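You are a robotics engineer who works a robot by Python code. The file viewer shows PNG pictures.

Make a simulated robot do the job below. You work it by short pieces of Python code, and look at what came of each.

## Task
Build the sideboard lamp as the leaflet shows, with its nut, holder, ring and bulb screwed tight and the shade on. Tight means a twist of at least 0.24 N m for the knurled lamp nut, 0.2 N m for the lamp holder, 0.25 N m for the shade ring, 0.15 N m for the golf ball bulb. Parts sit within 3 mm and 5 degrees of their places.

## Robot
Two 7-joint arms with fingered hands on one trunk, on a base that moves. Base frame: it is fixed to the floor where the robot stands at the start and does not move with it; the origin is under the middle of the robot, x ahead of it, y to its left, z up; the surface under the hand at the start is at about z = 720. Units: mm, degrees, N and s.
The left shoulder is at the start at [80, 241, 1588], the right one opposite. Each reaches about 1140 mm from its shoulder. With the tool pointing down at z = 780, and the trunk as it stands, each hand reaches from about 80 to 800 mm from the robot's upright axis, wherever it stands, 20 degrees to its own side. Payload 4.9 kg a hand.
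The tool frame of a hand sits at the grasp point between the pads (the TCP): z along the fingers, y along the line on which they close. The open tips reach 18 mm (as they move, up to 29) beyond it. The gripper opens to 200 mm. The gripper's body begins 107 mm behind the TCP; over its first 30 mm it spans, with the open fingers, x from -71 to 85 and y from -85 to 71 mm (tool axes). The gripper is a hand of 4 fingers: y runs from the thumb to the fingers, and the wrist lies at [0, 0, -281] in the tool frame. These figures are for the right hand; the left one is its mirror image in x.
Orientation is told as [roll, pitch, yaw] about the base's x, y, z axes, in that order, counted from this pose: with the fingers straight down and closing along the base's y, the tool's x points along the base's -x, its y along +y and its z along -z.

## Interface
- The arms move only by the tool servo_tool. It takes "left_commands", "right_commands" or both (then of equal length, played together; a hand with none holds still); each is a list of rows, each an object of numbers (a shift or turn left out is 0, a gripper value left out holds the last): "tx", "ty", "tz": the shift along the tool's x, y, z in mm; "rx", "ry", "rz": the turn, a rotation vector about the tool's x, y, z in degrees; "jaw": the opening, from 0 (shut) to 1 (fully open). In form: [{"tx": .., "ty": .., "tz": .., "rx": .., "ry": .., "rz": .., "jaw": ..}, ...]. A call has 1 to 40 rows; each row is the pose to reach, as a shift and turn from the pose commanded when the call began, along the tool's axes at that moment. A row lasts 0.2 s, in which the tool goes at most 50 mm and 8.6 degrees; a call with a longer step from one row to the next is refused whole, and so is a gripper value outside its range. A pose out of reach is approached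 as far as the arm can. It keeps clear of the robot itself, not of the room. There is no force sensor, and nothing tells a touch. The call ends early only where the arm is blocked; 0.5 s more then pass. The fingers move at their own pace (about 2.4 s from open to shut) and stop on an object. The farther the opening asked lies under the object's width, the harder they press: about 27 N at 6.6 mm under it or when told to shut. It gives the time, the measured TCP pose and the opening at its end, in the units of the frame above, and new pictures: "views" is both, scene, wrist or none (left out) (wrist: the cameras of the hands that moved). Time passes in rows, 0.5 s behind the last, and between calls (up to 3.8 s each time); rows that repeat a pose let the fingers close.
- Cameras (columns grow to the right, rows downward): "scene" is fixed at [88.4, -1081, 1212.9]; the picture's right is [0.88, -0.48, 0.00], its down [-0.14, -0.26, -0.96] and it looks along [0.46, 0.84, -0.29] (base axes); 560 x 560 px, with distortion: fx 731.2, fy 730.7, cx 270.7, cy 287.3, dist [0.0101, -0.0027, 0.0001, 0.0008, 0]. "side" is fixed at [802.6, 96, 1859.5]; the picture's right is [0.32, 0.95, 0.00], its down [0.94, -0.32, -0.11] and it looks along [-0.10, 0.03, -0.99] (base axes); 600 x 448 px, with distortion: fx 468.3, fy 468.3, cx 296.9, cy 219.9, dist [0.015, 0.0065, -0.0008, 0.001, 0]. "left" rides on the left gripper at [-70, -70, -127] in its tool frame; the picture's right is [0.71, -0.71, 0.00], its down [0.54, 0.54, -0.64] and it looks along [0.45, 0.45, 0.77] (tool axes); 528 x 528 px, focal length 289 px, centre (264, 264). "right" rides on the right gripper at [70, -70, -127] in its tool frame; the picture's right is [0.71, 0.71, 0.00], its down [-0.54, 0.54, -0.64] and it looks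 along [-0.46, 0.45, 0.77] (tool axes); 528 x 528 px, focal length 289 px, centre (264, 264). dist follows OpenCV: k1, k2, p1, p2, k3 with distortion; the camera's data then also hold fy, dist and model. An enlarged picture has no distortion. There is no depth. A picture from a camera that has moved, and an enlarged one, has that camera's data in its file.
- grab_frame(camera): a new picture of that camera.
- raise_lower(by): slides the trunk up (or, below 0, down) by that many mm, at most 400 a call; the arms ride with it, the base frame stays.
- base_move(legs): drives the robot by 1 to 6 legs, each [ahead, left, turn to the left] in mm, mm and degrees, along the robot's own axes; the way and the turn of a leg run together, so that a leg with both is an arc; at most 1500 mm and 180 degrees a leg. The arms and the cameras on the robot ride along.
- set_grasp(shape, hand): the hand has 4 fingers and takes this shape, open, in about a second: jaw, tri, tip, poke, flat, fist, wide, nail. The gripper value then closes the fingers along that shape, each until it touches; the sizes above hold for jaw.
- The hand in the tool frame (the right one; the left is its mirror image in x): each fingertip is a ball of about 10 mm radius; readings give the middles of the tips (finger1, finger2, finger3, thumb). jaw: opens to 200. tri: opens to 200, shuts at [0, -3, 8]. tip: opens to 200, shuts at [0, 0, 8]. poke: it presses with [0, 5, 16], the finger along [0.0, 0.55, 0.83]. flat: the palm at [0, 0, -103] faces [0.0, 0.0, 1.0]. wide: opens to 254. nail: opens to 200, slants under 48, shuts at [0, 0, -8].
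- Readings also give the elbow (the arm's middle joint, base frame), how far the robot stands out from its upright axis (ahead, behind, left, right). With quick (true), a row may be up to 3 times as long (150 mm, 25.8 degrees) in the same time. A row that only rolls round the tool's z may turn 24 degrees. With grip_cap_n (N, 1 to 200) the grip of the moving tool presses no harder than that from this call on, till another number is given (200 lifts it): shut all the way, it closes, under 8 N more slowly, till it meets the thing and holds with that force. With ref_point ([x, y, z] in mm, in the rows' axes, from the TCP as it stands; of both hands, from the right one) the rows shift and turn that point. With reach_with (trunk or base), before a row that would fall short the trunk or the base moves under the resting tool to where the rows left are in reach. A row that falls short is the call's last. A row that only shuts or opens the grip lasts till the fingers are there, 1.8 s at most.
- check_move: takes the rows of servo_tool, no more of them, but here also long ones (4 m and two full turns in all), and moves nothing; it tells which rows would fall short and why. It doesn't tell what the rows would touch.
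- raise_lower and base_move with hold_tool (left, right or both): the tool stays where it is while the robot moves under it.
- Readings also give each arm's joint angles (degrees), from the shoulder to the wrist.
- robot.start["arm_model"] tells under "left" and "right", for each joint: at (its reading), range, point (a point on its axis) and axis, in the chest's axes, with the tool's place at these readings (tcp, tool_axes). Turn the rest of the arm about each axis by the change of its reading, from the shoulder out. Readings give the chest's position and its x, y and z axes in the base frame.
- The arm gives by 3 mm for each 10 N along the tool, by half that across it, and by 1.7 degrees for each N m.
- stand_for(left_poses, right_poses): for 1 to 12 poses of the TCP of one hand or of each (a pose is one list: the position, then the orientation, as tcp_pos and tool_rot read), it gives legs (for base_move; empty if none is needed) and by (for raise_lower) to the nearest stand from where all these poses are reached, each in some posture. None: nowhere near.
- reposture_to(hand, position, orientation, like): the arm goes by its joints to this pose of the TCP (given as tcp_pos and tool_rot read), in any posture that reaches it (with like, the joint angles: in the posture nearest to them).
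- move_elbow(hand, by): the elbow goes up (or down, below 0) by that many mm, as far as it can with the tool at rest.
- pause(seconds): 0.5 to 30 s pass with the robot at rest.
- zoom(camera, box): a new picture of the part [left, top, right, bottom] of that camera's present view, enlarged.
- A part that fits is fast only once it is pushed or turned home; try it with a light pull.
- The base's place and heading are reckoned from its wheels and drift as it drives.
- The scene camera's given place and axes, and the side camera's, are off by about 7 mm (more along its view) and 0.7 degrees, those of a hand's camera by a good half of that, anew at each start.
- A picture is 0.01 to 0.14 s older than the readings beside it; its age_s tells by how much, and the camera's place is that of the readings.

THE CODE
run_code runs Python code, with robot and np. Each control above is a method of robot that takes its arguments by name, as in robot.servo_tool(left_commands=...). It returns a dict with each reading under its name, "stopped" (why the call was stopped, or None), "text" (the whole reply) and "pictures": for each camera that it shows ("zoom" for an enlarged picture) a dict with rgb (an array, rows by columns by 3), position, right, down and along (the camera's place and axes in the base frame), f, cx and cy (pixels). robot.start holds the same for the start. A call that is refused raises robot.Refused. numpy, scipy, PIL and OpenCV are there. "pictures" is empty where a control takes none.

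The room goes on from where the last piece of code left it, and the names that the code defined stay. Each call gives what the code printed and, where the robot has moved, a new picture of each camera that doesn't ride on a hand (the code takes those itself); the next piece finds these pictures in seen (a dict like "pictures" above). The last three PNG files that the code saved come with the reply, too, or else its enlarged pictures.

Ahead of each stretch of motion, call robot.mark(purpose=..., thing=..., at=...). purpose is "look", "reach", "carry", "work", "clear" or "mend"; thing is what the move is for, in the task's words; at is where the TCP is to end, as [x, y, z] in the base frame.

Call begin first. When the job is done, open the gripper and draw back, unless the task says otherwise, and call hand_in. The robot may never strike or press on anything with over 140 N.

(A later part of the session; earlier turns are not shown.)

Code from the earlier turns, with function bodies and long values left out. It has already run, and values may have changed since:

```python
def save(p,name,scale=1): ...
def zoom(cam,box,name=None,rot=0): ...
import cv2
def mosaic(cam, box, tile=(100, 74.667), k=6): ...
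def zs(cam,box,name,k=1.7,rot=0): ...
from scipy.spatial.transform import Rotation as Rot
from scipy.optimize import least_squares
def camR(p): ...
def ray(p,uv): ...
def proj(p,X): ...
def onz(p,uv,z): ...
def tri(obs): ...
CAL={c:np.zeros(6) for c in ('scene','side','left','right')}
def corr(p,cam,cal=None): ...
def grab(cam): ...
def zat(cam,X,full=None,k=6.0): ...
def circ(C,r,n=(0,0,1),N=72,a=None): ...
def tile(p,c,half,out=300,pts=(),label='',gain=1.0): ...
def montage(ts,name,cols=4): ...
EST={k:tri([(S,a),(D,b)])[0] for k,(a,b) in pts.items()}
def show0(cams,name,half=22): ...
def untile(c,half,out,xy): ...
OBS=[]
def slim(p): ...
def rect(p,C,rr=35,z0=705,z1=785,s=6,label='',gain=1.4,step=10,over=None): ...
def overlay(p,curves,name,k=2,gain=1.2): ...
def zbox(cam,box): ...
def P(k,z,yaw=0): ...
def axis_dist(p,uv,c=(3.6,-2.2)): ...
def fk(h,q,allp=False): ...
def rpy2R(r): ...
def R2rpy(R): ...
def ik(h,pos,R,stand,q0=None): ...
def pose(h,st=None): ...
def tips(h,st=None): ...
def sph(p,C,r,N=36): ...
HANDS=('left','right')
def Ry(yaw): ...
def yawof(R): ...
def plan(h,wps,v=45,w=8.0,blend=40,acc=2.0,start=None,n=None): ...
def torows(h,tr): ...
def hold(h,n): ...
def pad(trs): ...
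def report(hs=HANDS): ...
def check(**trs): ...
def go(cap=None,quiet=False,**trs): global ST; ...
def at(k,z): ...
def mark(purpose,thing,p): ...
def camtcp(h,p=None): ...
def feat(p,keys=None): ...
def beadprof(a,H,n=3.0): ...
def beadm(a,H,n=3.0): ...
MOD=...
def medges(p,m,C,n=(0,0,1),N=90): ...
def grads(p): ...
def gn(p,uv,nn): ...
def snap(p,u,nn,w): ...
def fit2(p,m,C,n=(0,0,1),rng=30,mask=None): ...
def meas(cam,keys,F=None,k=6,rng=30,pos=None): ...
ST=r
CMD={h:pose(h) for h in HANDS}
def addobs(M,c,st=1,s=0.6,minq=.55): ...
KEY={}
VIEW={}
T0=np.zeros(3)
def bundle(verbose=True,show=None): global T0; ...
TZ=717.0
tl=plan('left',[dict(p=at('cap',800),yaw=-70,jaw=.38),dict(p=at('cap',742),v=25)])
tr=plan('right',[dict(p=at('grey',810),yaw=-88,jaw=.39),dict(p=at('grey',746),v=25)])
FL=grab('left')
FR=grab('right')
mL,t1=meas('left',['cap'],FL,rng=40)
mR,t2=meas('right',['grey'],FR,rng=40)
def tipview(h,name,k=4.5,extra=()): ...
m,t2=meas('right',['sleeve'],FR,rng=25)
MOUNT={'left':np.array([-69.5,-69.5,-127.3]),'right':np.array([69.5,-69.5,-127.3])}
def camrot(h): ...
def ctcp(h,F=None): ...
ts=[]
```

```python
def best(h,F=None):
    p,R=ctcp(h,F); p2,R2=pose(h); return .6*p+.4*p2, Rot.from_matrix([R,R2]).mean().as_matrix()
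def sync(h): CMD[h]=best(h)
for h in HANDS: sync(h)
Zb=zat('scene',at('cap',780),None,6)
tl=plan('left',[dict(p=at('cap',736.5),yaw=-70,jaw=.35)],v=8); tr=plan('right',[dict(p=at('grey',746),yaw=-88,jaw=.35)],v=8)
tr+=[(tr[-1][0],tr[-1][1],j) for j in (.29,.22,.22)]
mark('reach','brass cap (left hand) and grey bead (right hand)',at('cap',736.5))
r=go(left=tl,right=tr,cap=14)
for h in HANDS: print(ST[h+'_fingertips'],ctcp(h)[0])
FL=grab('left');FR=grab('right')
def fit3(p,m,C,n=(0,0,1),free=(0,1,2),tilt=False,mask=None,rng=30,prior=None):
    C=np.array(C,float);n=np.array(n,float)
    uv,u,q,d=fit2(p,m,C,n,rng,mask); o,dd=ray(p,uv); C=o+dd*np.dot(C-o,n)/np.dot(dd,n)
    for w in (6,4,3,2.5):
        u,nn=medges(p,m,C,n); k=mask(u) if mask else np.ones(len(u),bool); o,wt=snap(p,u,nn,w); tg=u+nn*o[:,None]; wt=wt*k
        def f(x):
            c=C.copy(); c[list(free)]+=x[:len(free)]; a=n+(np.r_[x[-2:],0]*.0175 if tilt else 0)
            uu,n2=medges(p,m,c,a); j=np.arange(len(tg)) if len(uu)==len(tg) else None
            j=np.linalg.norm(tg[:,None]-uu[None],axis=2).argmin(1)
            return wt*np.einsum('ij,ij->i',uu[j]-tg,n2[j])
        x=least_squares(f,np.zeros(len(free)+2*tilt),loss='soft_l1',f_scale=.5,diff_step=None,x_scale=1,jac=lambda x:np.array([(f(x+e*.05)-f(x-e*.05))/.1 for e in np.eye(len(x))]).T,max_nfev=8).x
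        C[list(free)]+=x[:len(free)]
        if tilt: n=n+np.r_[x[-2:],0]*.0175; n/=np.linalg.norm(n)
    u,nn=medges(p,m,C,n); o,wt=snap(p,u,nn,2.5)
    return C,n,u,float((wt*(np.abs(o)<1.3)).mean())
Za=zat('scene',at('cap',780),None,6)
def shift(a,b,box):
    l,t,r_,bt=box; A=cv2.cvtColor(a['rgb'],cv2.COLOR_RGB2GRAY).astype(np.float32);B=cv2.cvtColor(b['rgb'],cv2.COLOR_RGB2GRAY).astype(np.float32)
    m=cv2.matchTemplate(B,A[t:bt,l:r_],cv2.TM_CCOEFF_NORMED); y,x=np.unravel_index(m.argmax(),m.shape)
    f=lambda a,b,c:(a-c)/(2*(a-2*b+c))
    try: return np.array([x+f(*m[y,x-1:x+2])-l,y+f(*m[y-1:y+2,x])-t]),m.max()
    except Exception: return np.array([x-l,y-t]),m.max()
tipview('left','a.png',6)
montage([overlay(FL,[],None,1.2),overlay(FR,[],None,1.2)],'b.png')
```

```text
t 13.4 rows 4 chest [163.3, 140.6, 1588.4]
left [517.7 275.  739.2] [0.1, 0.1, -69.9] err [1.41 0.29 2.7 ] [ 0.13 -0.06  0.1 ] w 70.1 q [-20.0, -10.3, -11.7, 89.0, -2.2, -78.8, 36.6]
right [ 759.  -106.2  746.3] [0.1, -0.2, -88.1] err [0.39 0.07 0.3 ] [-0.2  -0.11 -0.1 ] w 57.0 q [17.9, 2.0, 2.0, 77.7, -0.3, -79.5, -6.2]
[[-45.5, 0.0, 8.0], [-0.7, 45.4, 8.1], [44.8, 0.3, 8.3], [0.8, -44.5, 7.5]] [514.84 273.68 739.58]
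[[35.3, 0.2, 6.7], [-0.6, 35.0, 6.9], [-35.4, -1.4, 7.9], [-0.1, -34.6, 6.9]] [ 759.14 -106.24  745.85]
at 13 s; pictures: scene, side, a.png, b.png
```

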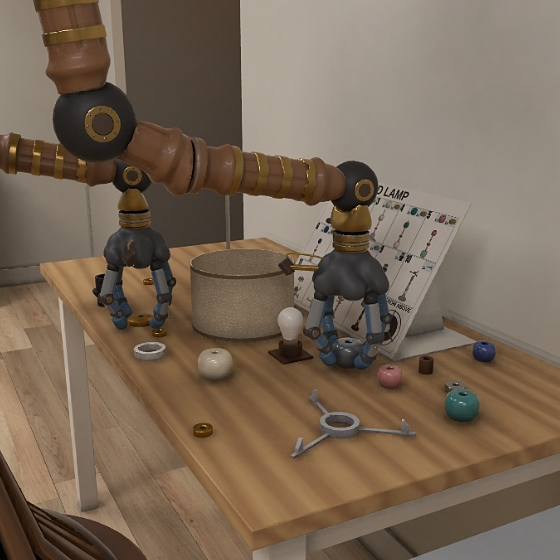

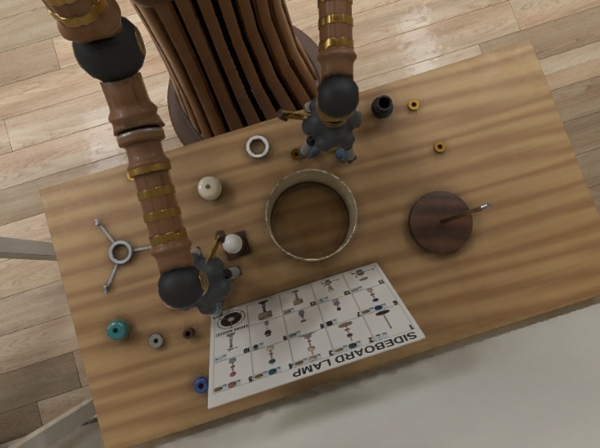

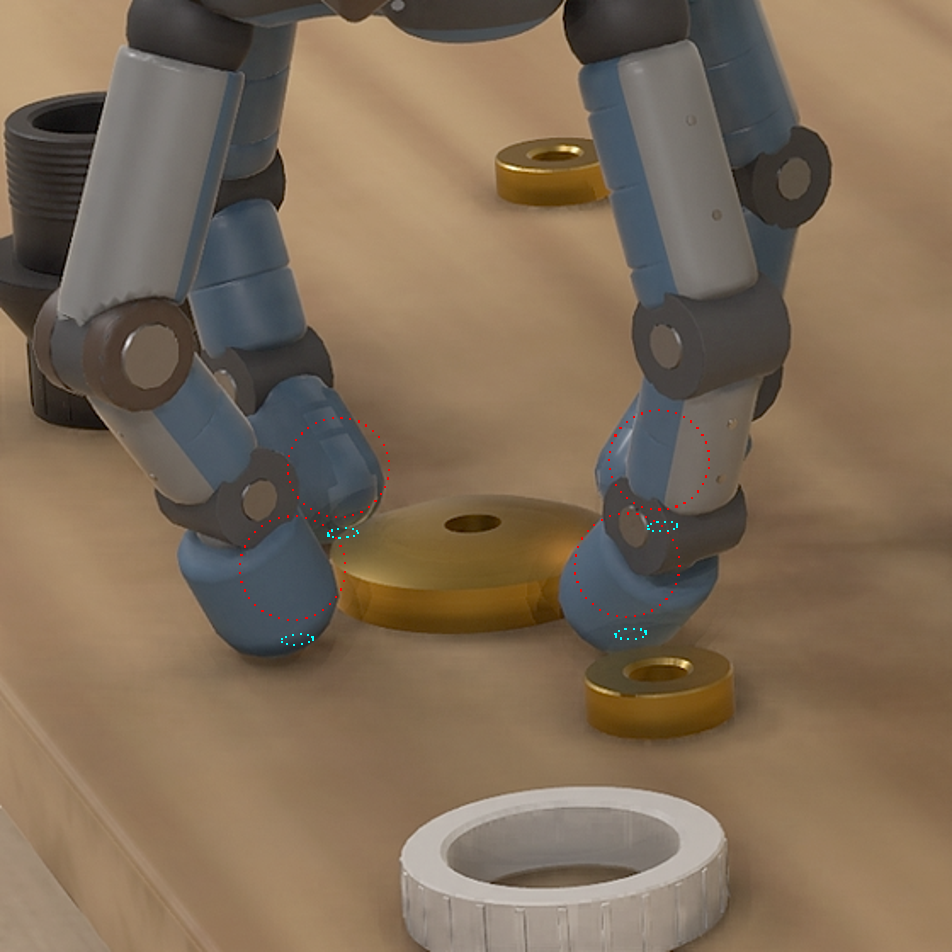

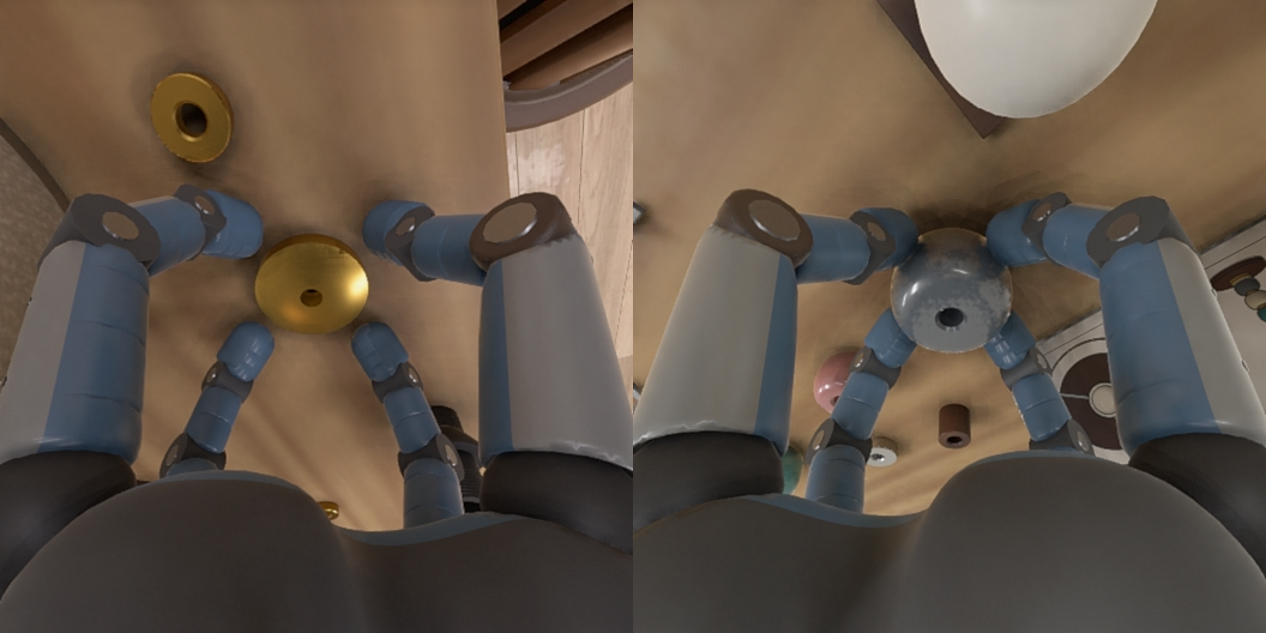

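```python
ZT=739.4
p=CMD['left'][0].copy();R=CMD['left'][1]; p[2]=738.6
tl=[(p,R,.31),(p,R,.2),(p,R,.2),(p,R,.2)]
mark('reach','brass cap',p)
r=go(left=tl,cap=7); print(ST['left_fingertips'])
A=zat('left',at('cap',727),None,4)
mark('carry','brass cap',p+[0,0,20])
tl=[(p+[0,0,z],R,.2) for z in (3,8,14,22)]
r=go(left=tl); print(ST['left_fingertips'])
B=zat('left',at('cap',727+21),None,4)
tipview('left','a.png',6)
montage([overlay(A,[],None,1.1),overlay(B,[],None,1.1)],'b.png')
```

```text
t 14.7 rows 4 chest [163.7, 140.6, 1588.4]
left [514.9 273.5 740.2] [-0.1, -0.1, -70.2] err [-1.39 -1.21  1.6 ] [-0.13  0.06 -0.2 ] w 58.1 q [-20.0, -10.3, -11.7, 89.2, -2.0, -79.0, 36.2]
[[-34.1, -0.4, 6.2], [0.3, 34.1, 6.8], [33.6, -0.3, 5.8], [-0.4, -35.0, 5.3]]
t 15.9 rows 4 chest [163.6, 140.6, 1588.4]
left [515.4 273.7 759. ] [-0.1, -0.1, -70.2] err [-0.89 -1.01 -1.6 ] [-0.13  0.06 -0.2 ] w 42.3 q [-19.9, -11.0, -11.6, 92.6, -2.1, -81.8, 36.0]
[[-30.5, 0.1, 7.9], [-0.3, 31.6, 8.3], [31.0, -0.4, 7.6], [-0.4, -31.4, 8.0]]
at 16 s; pictures: scene, side, a.png, b.png
```

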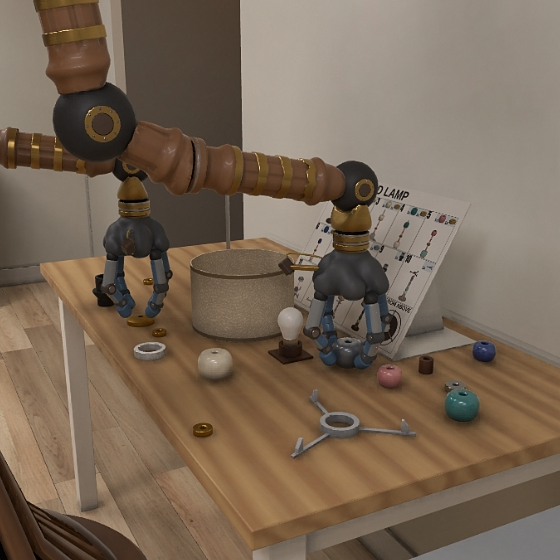

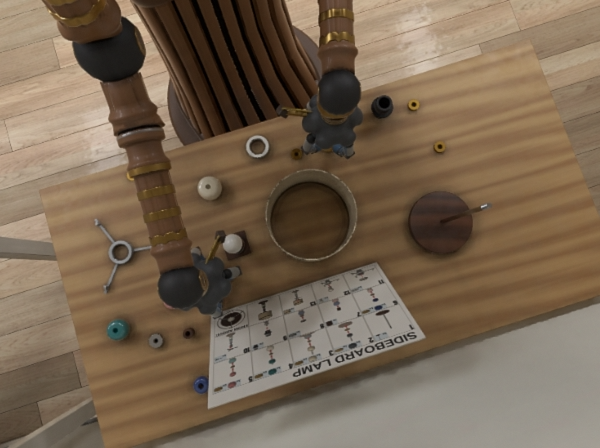

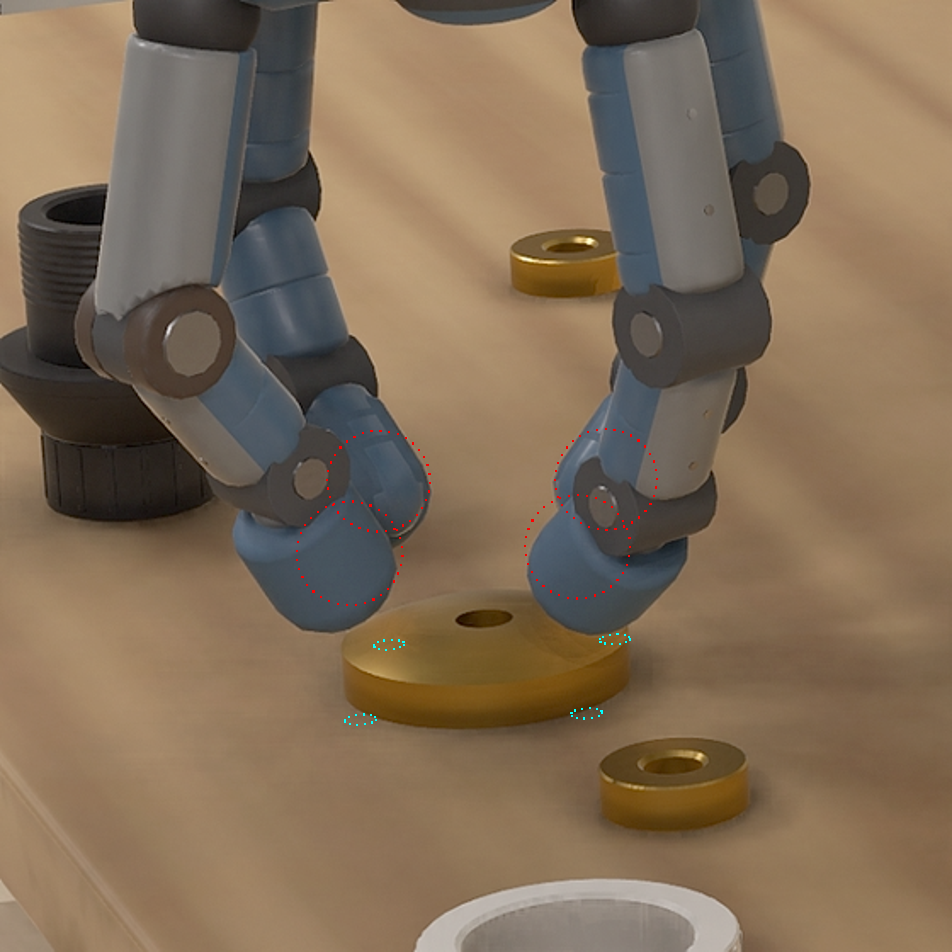

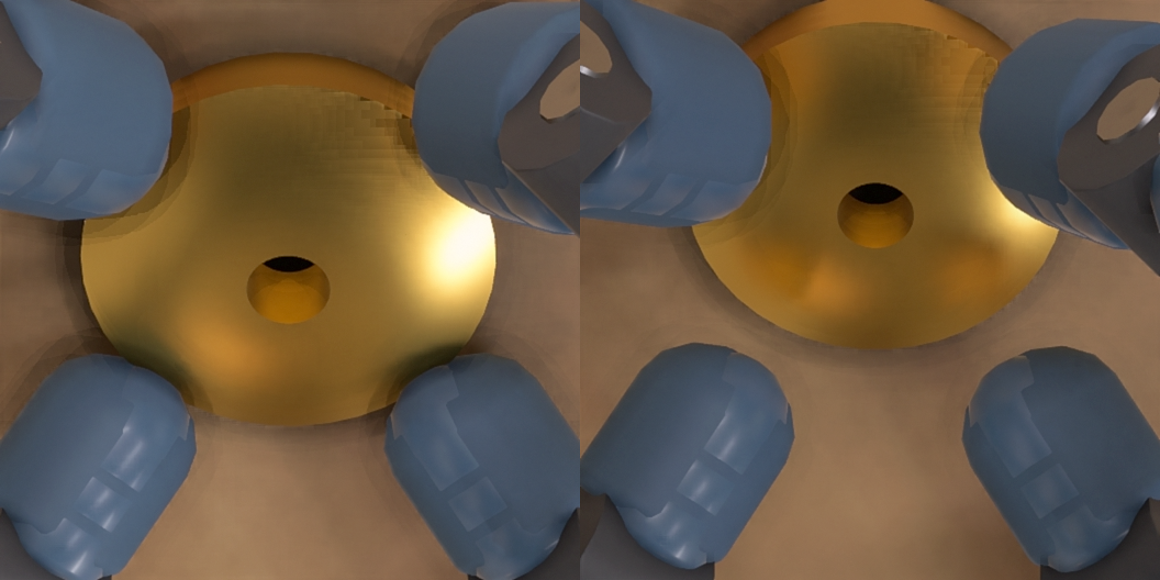

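```python
FL=grab('left'); m,t=meas('left',['cap'],FL); pc=onz(m['cap'][0],m['cap'][1],EST['cap'][2]); print(pc,m['cap'][2])
m,t=meas('scene',['cap'],rng=8); print(m['cap'][1]-proj(m['cap'][0],EST['cap'])[0])
R=CMD['left'][1]; p=CMD['left'][0].copy(); p[:2]+=[.5,.5]
z=lambda v:np.r_[p[:2],v]
tl=[(z(758),R,.28),(z(750),R,.32),(z(741),R,.32),(z(736),R,.32),(z(735),R,.28),(z(734.5),R,.2),(z(734.5),R,.18),(z(734.5),R,.18)]
mark('mend','brass cap',z(735))
r=go(left=tl,cap=20); print(ST['left_fingertips'],ctcp('left')[0])
A=zat('left',at('cap',727),None,4)
tipview('left','a.png',6)
B=zat('right',at('grey',745),None,3)
montage([overlay(A,[],None,1.1),overlay(B,[],None,1.1)],'b.png')
```

```text
[515.66 274.69 729.92] 0.516441389222374
[-1.82  2.41]
t 18.0 rows 8 chest [163.1, 140.3, 1588.4]
left [516.  274.4 737.4] [-0.1, -0.1, -70.0] err [-0.79 -0.81  2.9 ] [-0.13  0.06 -0.  ] w 60.4 q [-19.8, -10.1, -11.8, 88.4, -1.9, -78.6, 36.2]
[[-33.3, -0.3, 5.7], [0.1, 32.5, 5.1], [32.1, 0.3, 4.8], [-0.6, -33.8, 5.0]] [514.5  274.1  736.73]
at 18 s; pictures: scene, side, a.png, b.png
```

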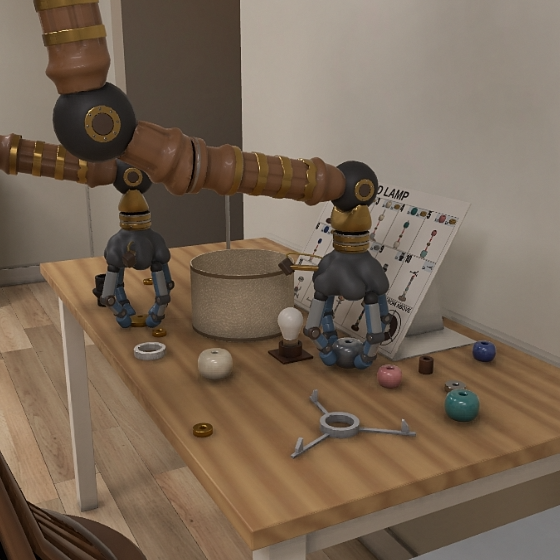

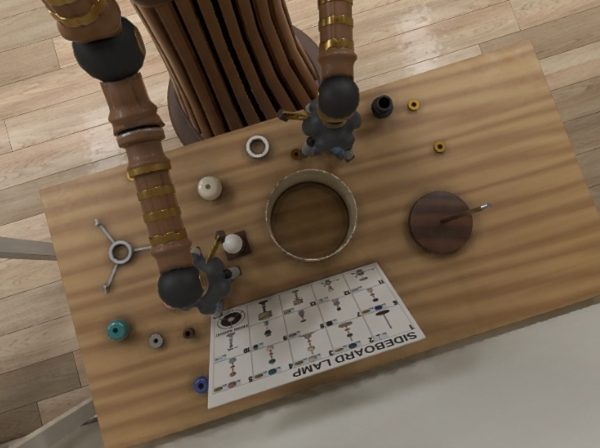

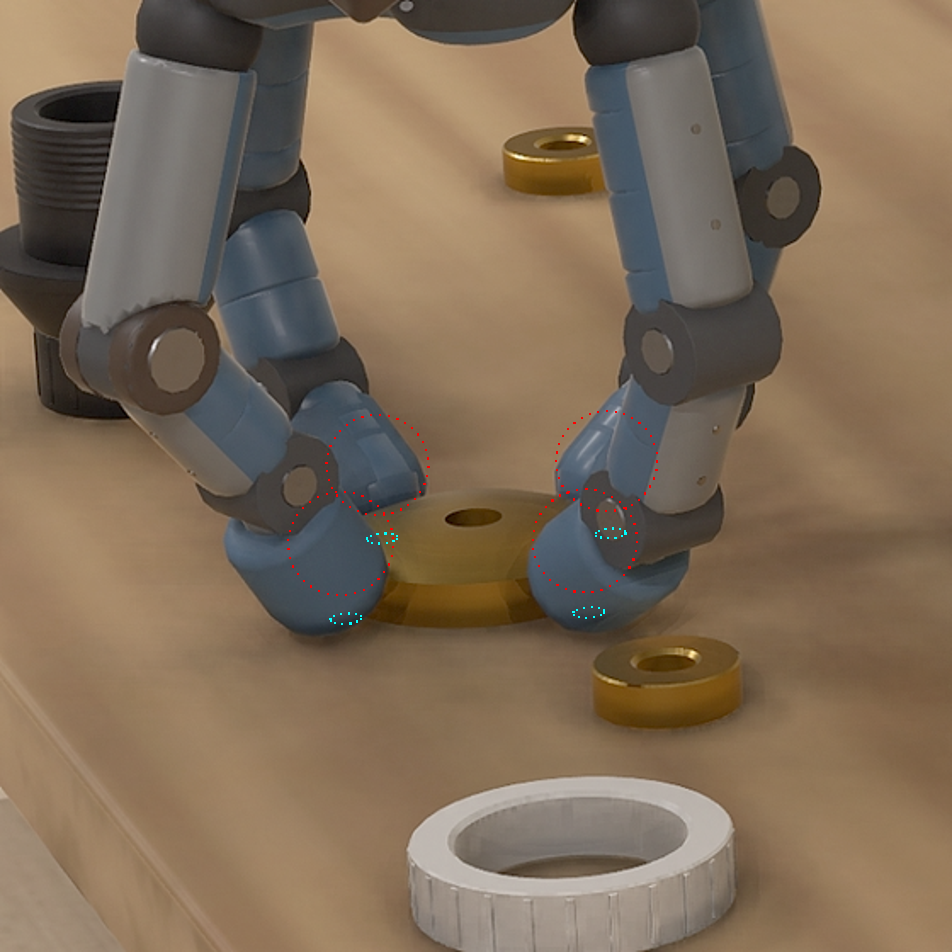

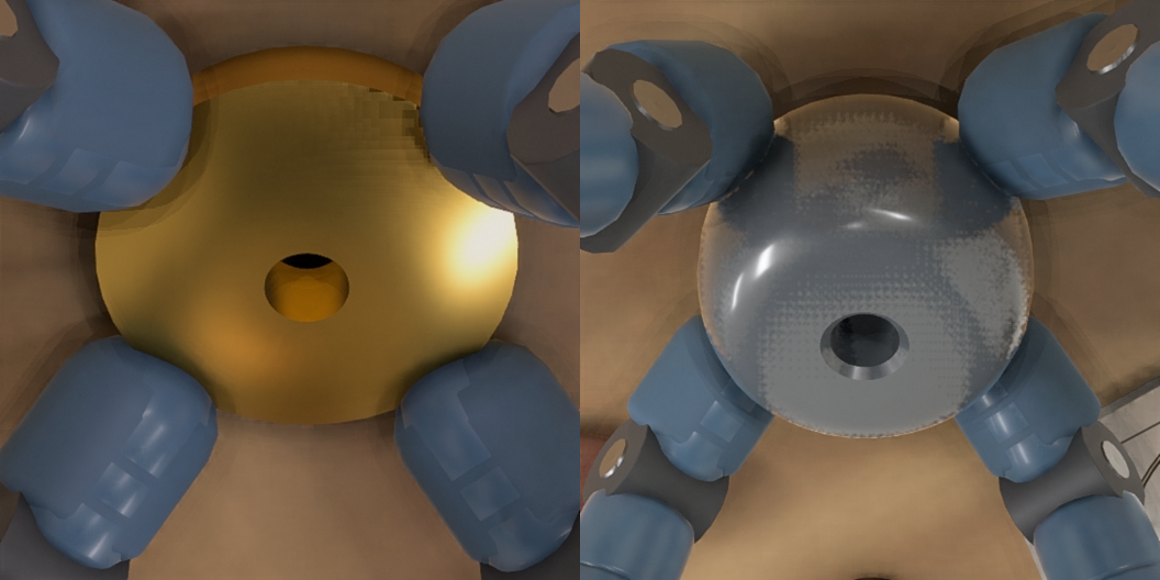

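```python
mark('carry','brass cap',z(752))
tl=[(z(v),R,.18) for v in (737,740,744,748,752)]
r=go(left=tl); print(ST['left_fingertips'],ctcp('left')[0])
B=zat('left',at('cap',727+15),None,4)
tipview('left','a.png',6)
montage([overlay(A,[],None,1.1),overlay(B,[],None,1.1)],'b.png')
```

```text
t 19.6 rows 5 chest [163.9, 140.7, 1588.4]
left [515.6 277.  752.8] [-0.2, -0.1, -70.2] err [-1.19  1.79  0.8 ] [-0.16  0.15 -0.2 ] w 54.6 q [-19.7, -10.8, -11.6, 91.5, -2.1, -80.9, 35.8]
[[-30.2, -1.9, 4.8], [-1.0, 25.9, 2.4], [28.8, -0.7, 3.9], [-0.6, -28.9, 3.5]] [515.21 274.87 752.7 ]
at 20 s; pictures: scene, side, a.png, b.png
```

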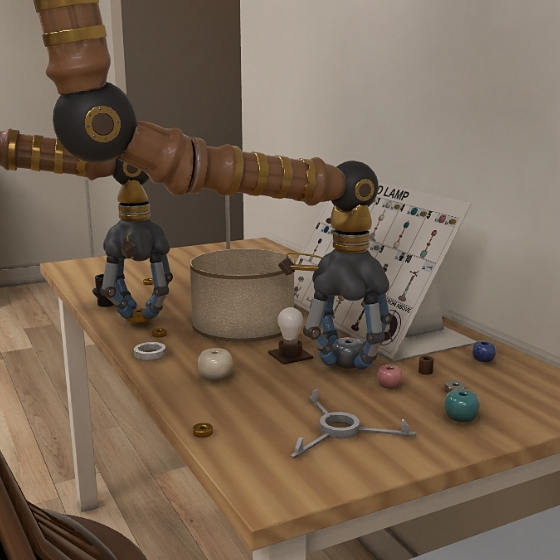

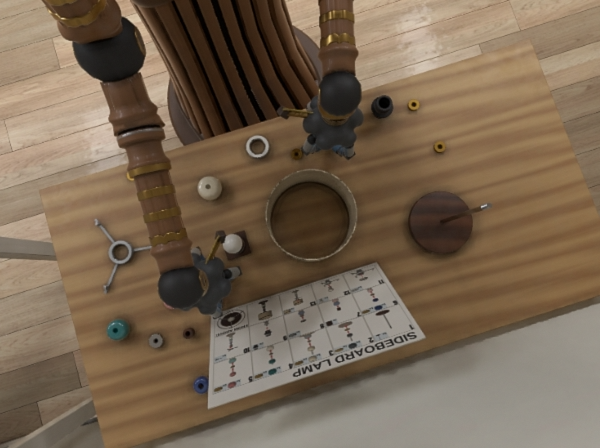

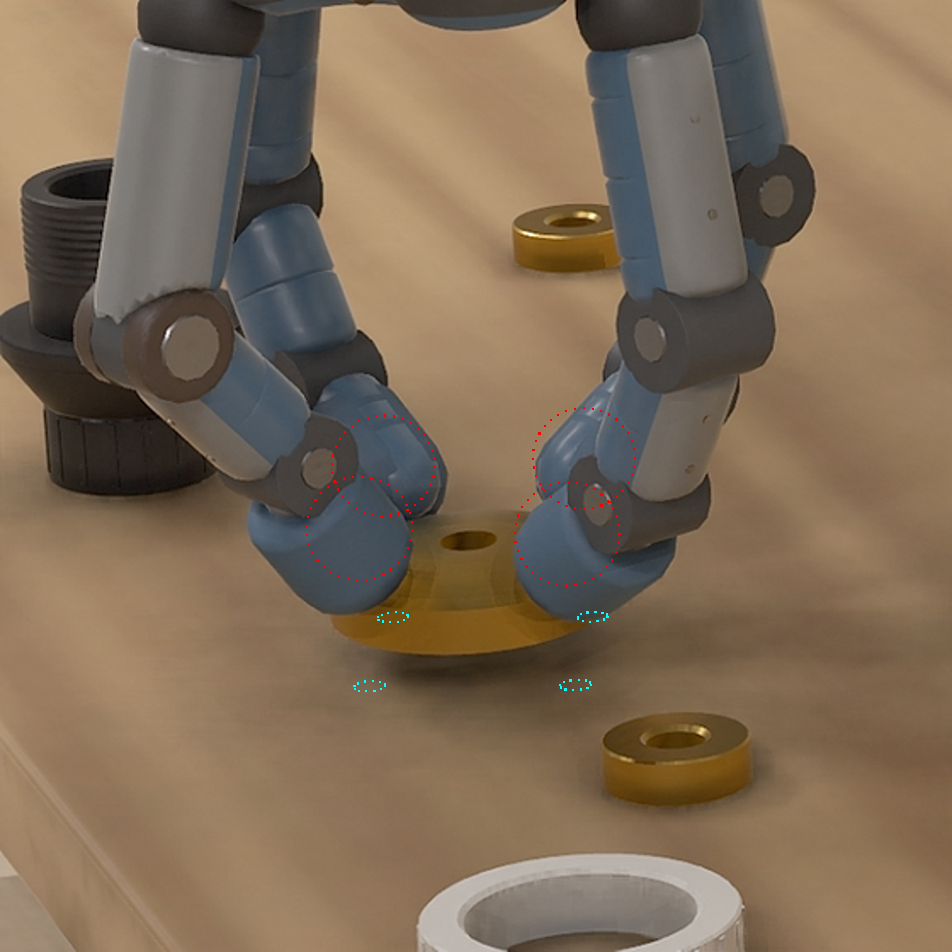

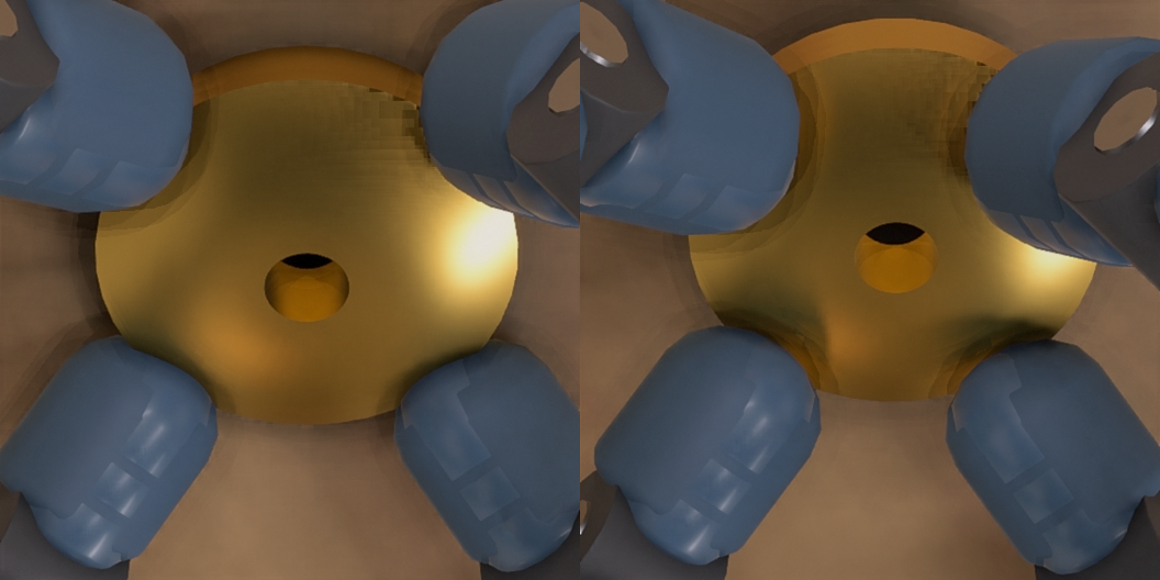

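```python
B=zat('left',at('cap',727+12),None,4)
p=zat('scene',at('cap',735),None,6)
montage([overlay(B,[],None,1.1),tile(p,proj(p,at('cap',738))[0],130,580,[],'',1.5)],'b.png')
notblue=lambda p:(lambda u:(lambda c:~(c[:,2]>c[:,0]*0.95))(np.array([cv2.erode(p['rgb'][...,0],np.ones((7,7))),p['rgb'][...,1],cv2.dilate(p['rgb'][...,2],np.ones((7,7)))]).transpose(1,2,0)[np.clip(u[:,1].round().astype(int),0,p['rgb'].shape[0]-1),np.clip(u[:,0].round().astype(int),0,p['rgb'].shape[1]-1)].astype(float)))
C,n,u,q=fit3(B,MOD['cap'],at('cap',737),tilt=True,mask=notblue(B),rng=60); print(C,n,q)
overlay(B,[(circ(C-n*5,28,n),'red'),(circ(C,5.6,n),'red'),(circ(C-n*13,28,n),'cyan')],'a.png',1.5)
```

```text
[511.42 272.27 740.53] [ 0.02 -0.    1.  ] 0.548767643124357
at 20 s; pictures: b.png, a.png
```

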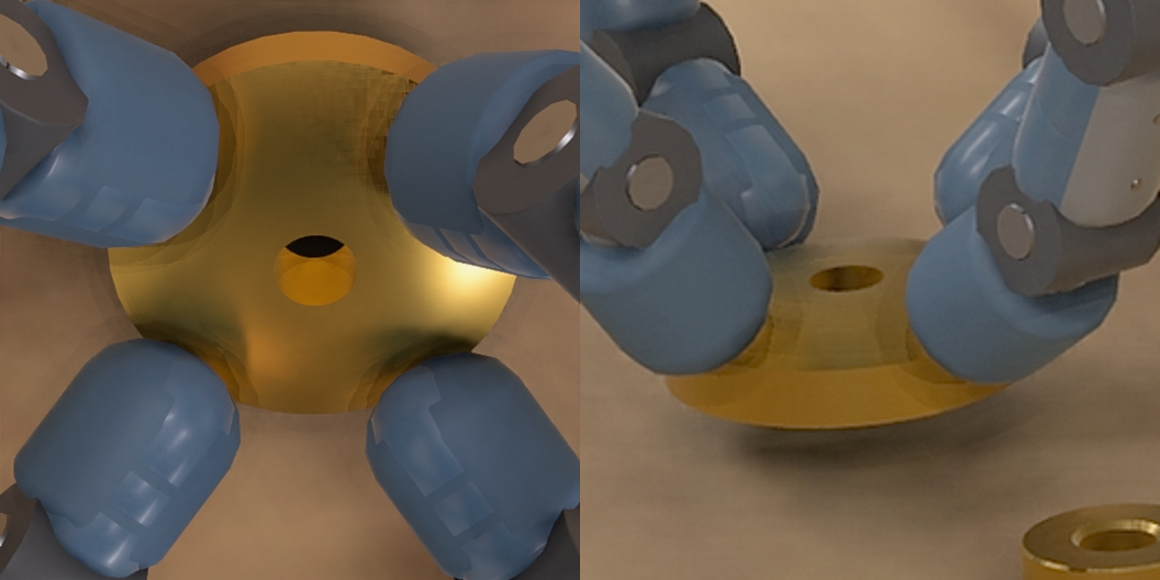

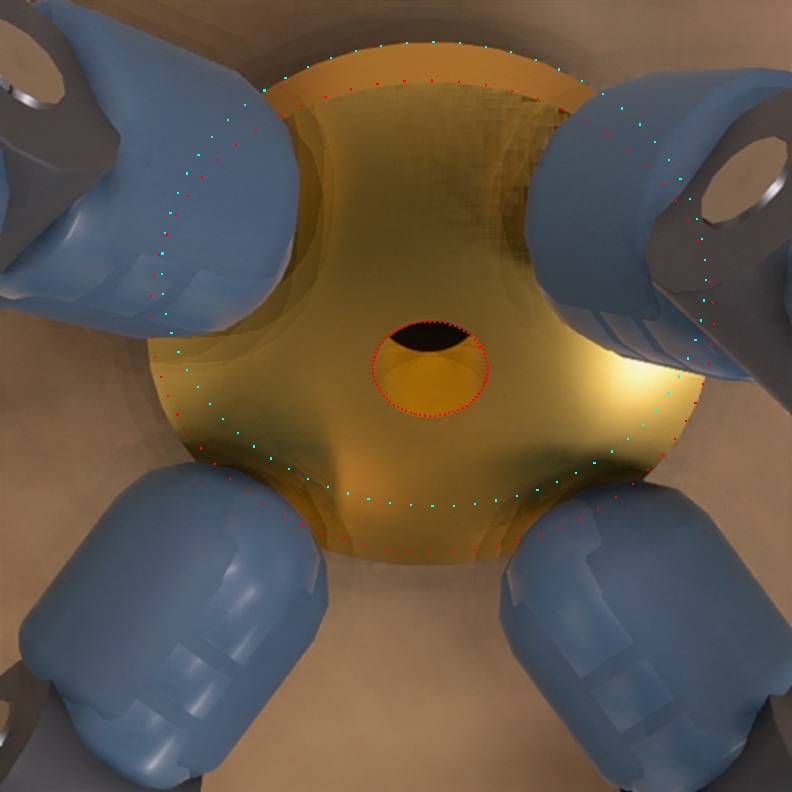

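```python
r=robot.pause(seconds=2); ST=r; report(['left']); print(ST['time_s'],ST['left_fingertips'],ST['right_fingertips'],ST['right_grip_width'])
B2=zat('left',at('cap',727+12),None,4)
p=zat('scene',at('cap',735),None,6)
montage([overlay(B2,[],None,1.1),tile(p,proj(p,at('cap',738))[0],130,580,[],'',1.5)],'b.png')
```

```text
left [515.7 276.7 752.7] [-0.1, -0.1, -70.2] err [-1.09  1.49  0.7 ] [-0.13  0.06 -0.2 ] w 54.6 q [-19.7, -10.8, -11.7, 91.5, -2.1, -80.9, 35.8]
21.6 [[-30.2, -1.9, 4.8], [-1.0, 25.9, 2.4], [28.8, -0.7, 3.9], [-0.6, -28.9, 3.5]] [[34.5, -0.2, 7.6], [-0.4, 34.5, 7.6], [-34.7, 0.0, 7.3], [-0.1, -34.6, 6.9]] 57.1
at 22 s; pictures: scene, side, b.png
```

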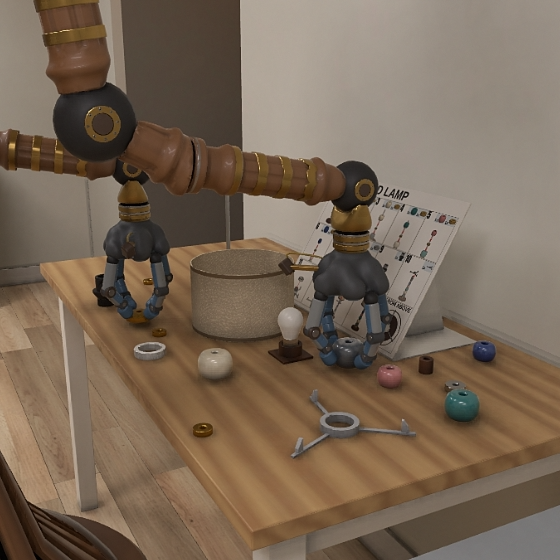

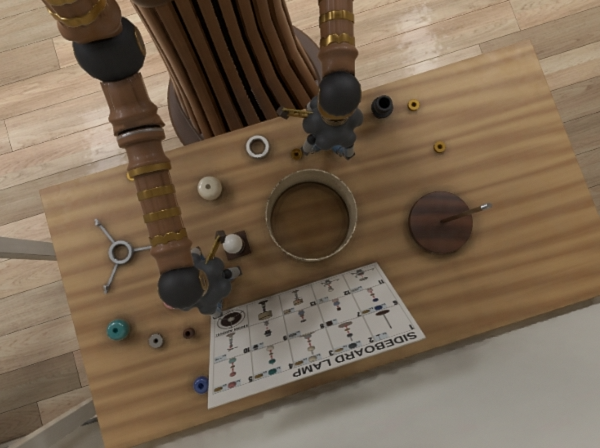

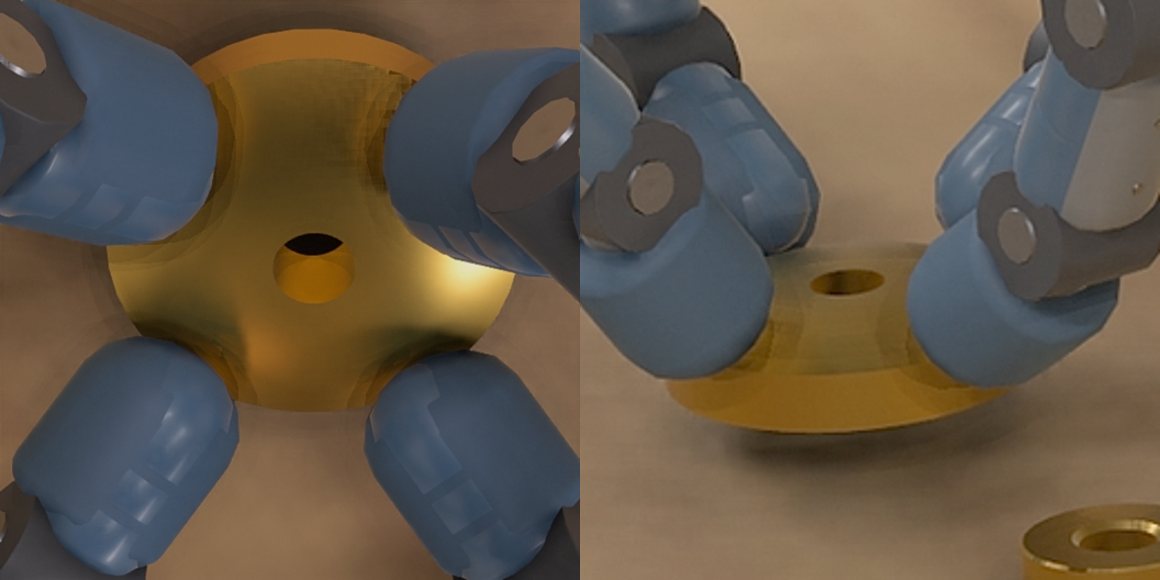

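```python
def fingermask(p,d=9):
    a=p['rgb'].astype(np.float32); a=cv2.GaussianBlur(a,(0,0),1.5); b=(a[...,2]>a[...,0]*1.12)&(a[...,1]>a[...,0]*1.04)
    b=cv2.dilate(b.astype(np.uint8),cv2.getStructuringElement(cv2.MORPH_ELLIPSE,(d,d)))>0; H,W=b.shape
    return lambda u:(~b[np.clip(u[:,1].round().astype(int),0,H-1),np.clip(u[:,0].round().astype(int),0,W-1)])&(u[:,0]>3)&(u[:,1]>3)&(u[:,0]<W-4)&(u[:,1]<H-4)
def fitmv(views,m,C,n=(0,0,1),tilt=True,ws=(8,6,4,3,2.5,2.5),zprior=None,shifts=True,tprior=20):
    """views: list of (picture, mask or None, free image shift?)"""
    C=np.array(C,float);n=np.array(n,float)/np.linalg.norm(n); sh=np.zeros((len(views),2)); fr=[i for i,v in enumerate(views) if v[2]]
    for w in ws:
        T=[]
        for i,(p,mk,_) in enumerate(views):
            u,nn=medges(p,m,C,n); u=u+sh[i]; o,wt=snap(p,u,nn,w); wt=wt*(mk(u) if mk else 1); T.append((u+nn*o[:,None],wt))
        def f(x):
            a=n+np.r_[x[3:5],0]*.0175; r=[x[3:5]*(1e3 if not tilt else 0)+(n[:2]/.0175+x[3:5])/tprior]
            for i,(p,mk,_) in enumerate(views):
                uu,n2=medges(p,m,C+x[:3],a); uu=uu+sh[i]+(x[5+2*fr.index(i):7+2*fr.index(i)] if i in fr else 0); tg,wt=T[i]
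                j=np.linalg.norm(tg[:,None]-uu[None],axis=2).argmin(1); r.append(wt*np.einsum('ij,ij->i',uu[j]-tg,n2[j]))
            if zprior: r.append([(C[2]+x[2]-zprior[0])/zprior[1]])
            return np.concatenate(r)
        x=least_squares(f,np.zeros(5+2*len(fr)),loss='cauchy',f_scale=.8,jac=lambda x:np.array([(f(x+e*.1)-f(x-e*.1))/.2 for e in np.eye(len(x))]).T,max_nfev=6).x
        C+=x[:3]; n=n+np.r_[x[3:5],0]*.0175; n/=np.linalg.norm(n)
        for k,i in enumerate(fr): sh[i]+=x[5+2*k:7+2*k]
    ts=[];qs=[]
    for i,(p,mk,_) in enumerate(views):
        u,nn=medges(p,m,C,n); u=u+sh[i]; k=mk(u) if mk else np.ones(len(u),bool); o,wt=snap(p,u,nn,2.5); qs.append(round(float((wt*(np.abs(o)<1.3))[k].mean()),2))
        c=(u.max(0)+u.min(0))/2; ts.append(tile(p,c,int((u.max(0)-u.min(0)).max()*.6+4),480,[(u[k],'red')],'',1.4))
    return C,n,sh,qs,ts
def tiltdeg(n): return np.degrees(np.arctan2(n[:2],n[2]))
MOD['cap']=dict(prof=[(5.6,0),(14,-1),(21,-2.7),(28,-5),(28,-13)],circ=[(5.6,0),(28,-5)],H=13,R=28)
# check the model on the picture where it still lay flat
C,n,sh,qs,t0=fitmv([(A,fingermask(A),False)],MOD['cap'],onz(A,(307/1.1,287/1.1),730)); print('flat',C,tiltdeg(n),qs)
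ps=zat('scene',at('cap',735),None,6)
for n0 in ([0,0,1],[-.05,-.05,1],[-.08,-.08,1]):
    C0=onz(B2,(314/1.1,268/1.1),737)
    d=fit2(ps,MOD['cap'],C0,n0,rng=10,mask=fingermask(ps))[3]
    C,n,sh,qs,ts=fitmv([(B2,fingermask(B2),False),(ps,fingermask(ps,5),True)],MOD['cap'],C0,n0,ws=(12,10,8,6,4,3,2.5)); print(d,C,tiltdeg(n),sh[1],qs)
montage(t0+ts,'a.png',3)
```

```text
flat [512.89 272.6  731.34] [-0.4  -0.76] [0.9]
[-0.34 -8.81] [511.35 271.84 740.72] [2.06 1.28] [4.23 3.43] [0.65, 0.47]
[-0.07 -9.78] [512.39 273.98 737.28] [-1.19 -4.71] [4.39 5.66] [0.63, 0.42]
[ -0.36 -10.58] [512.64 274.4  736.46] [-4.31 -3.32] [-1.89  2.57] [0.63, 0.4]
at 22 s; pictures: a.png
```

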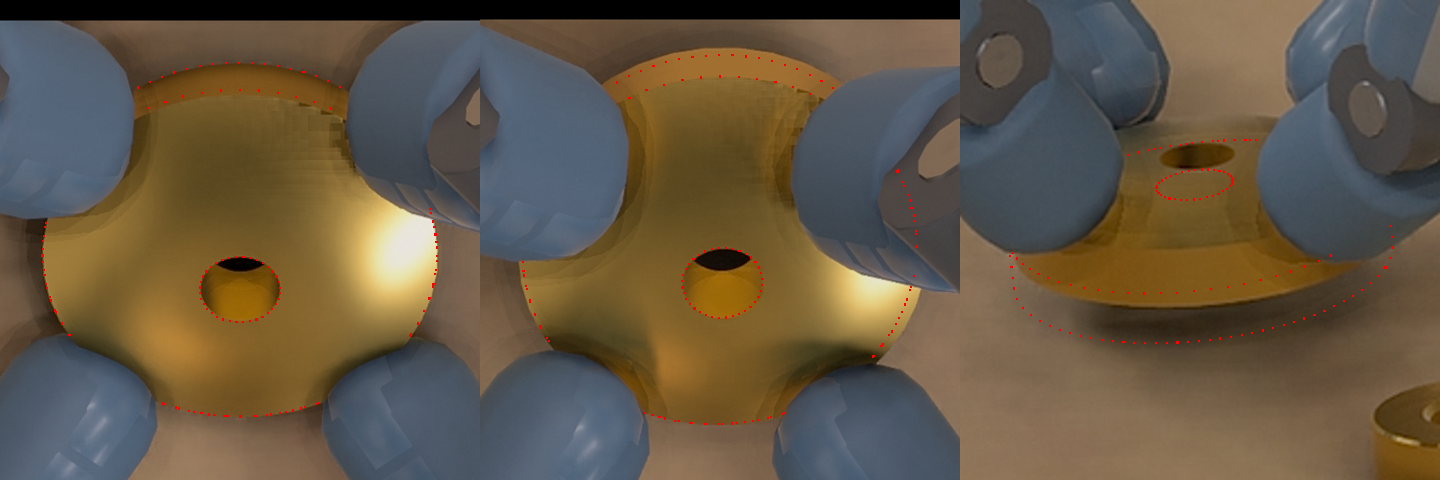

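```python
def score(p,m,C,n,mk,w=2):
    u,nn=medges(p,m,C,n,N=60); k=mk(u) if mk else np.ones(len(u),bool); o=np.arange(-w,w+.1,1.)
    g=gn(p,u[:,None,:]+o[None,:,None]*nn[:,None,:],nn[:,None,:]).max(1); return (np.minimum(g,.015)*k).sum()/max(k.sum(),1)/.015
def coarse(p,m,uv,zs_,tl=12,st=2,mk=None,n0=(0,0)):
    bestv=[]
    for z_ in zs_:
        C=onz(p,uv,z_)
        for a in np.arange(-tl,tl+.1,st)+n0[0]:
            for b in np.arange(-tl,tl+.1,st)+n0[1]:
                n=np.array([np.tan(np.radians(a)),np.tan(np.radians(b)),1]); bestv.append((score(p,m,C,n,mk),z_,a,b))
    bestv.sort(reverse=True); s,z_,a,b=bestv[0]
    return onz(p,uv,z_),np.array([np.tan(np.radians(a)),np.tan(np.radians(b)),1]),bestv[:3]
mk=fingermask(B2)
C0,n0,bv=coarse(B2,MOD['cap'],(314/1.1,268/1.1),[738,739.5,741,742.5],mk=mk); print(bv)
C,n,sh,qs,ts=fitmv([(B2,mk,False)],MOD['cap'],C0,n0,ws=(5,4,3,2.5)); print(C,tiltdeg(n),qs)
uv,u,q,d=fit2(ps,MOD['cap'],C,n,rng=12,mask=fingermask(ps,5)); print(d,q)
ts.append(tile(ps,u.mean(0),105,480,[(u,'red')],'',1.4))
montage(ts,'a.png',3)
```

```text
[(np.float64(0.9087938554891973), 739.5, np.float64(-2.0), np.float64(-2.0)), (np.float64(0.891530069042859), 738, np.float64(-2.0), np.float64(-4.0)), (np.float64(0.8838590464480783), 738, np.float64(-4.0), np.float64(-2.0))]
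[511.21 271.46 741.46] [-1.9  -2.06] [0.8]
[ 2.05 -0.03] 0.7740152225540361
at 22 s; pictures: a.png
```

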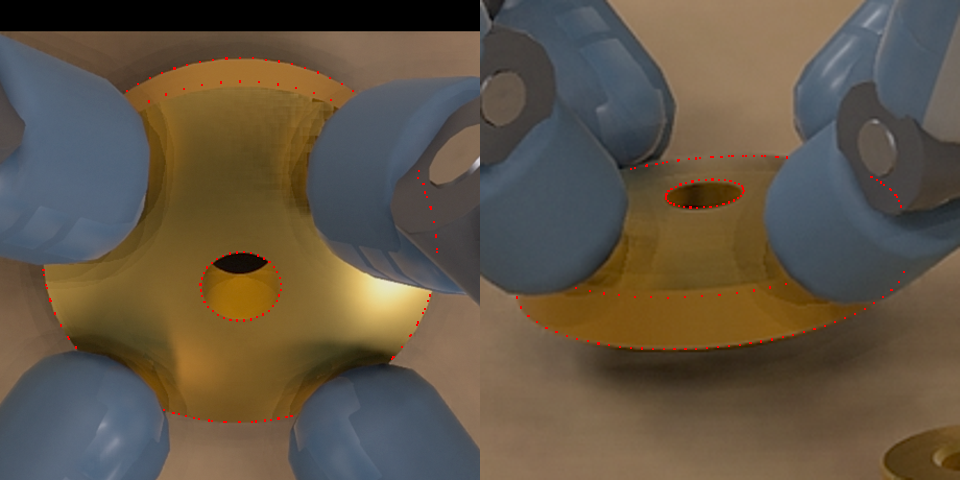

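```python
def camframe(p): return camR(p),np.array(p['position'],float)
HELD={}
def sethold(h,p,C,n,key):
    Rc,pc=camframe(p); HELD[h]=dict(key=key,C=Rc.T@(C-pc),n=Rc.T@(n/np.linalg.norm(n)))
def held(h,F=None):
    Rc,pc=camframe(F or grab(h)); return pc+Rc@HELD[h]['C'],Rc@HELD[h]['n']
def intool(h,F=None):
    F=F or grab(h); p,R=ctcp(h,F); C,n=held(h,F); return R.T@(C-p),R.T@n
def level(h,yaw,nt):
    R=Ry(yaw); n=R@nt; ax=np.cross(n,[0,0,1]); s=np.linalg.norm(ax)
    return Rot.from_rotvec(ax/max(s,1e-9)*np.arcsin(s)).as_matrix()@R
def ok(**trs):
    trs=pad(trs); r=robot.check_move(**{h+'_commands':torows(h,t[:40]) for h,t in trs.items()})
    good=r['text'].startswith('every row is in reach')
    if not good: print(r['text'])
    return good
o,d=ray(B2,proj(B2,C)[0]); C=o+d*(740.2-o[2])/d[2]
sethold('left',B2,C,n,'cap'); ct,nt=intool('left'); print(ct,nt)
Rg=level('left',20,nt); pg=EST['rod']+[0,0,13+70]-Rg@ct; print(pg,R2rpy(Rg))
p0=CMD['left'][0]
tl=plan('left',[dict(p=p0+[8,8,110],yaw=-60,v=30),dict(p=[pg[0]-110,pg[1]-70,pg[2]-5],yaw=-2,blend=90),dict(p=pg,R=Rg)],v=38,w=7,acc=3,blend=70)
if ok(left=tl):
    mark('carry','brass cap',pg); r=go(left=tl)
    FL=grab('left'); print(ST['left_fingertips'],ctcp('left',FL)[0])
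    overlay(FL,[(EST['rod'][None],'red'),(EST['foot'][None],'red'),(held('left',FL)[0][None],'red')],'a.png',1.6)
```

```text
[-0.93 -4.25 12.34] [-0.02 -0.05 -1.  ]
[ 796.24  468.62 1120.14] [-2.58 -1.42 20.03]
t 30.7 rows 19 chest [167.0, 139.8, 1588.2]
left [ 794.8  470.3 1117.2] [-2.9, -1.3, 19.7] err [-1.44  1.68 -2.94] [-0.34  0.01 -0.34] w 54.6 q [-55.0, 59.6, 84.1, 95.4, -56.6, -98.3, 58.2]
[[-30.1, -2.4, 4.5], [0.0, 25.8, 3.4], [28.8, -0.7, 3.9], [-0.6, -28.9, 3.5]] [ 795.92  469.36 1118.42]
at 31 s; pictures: scene, side, a.png
```

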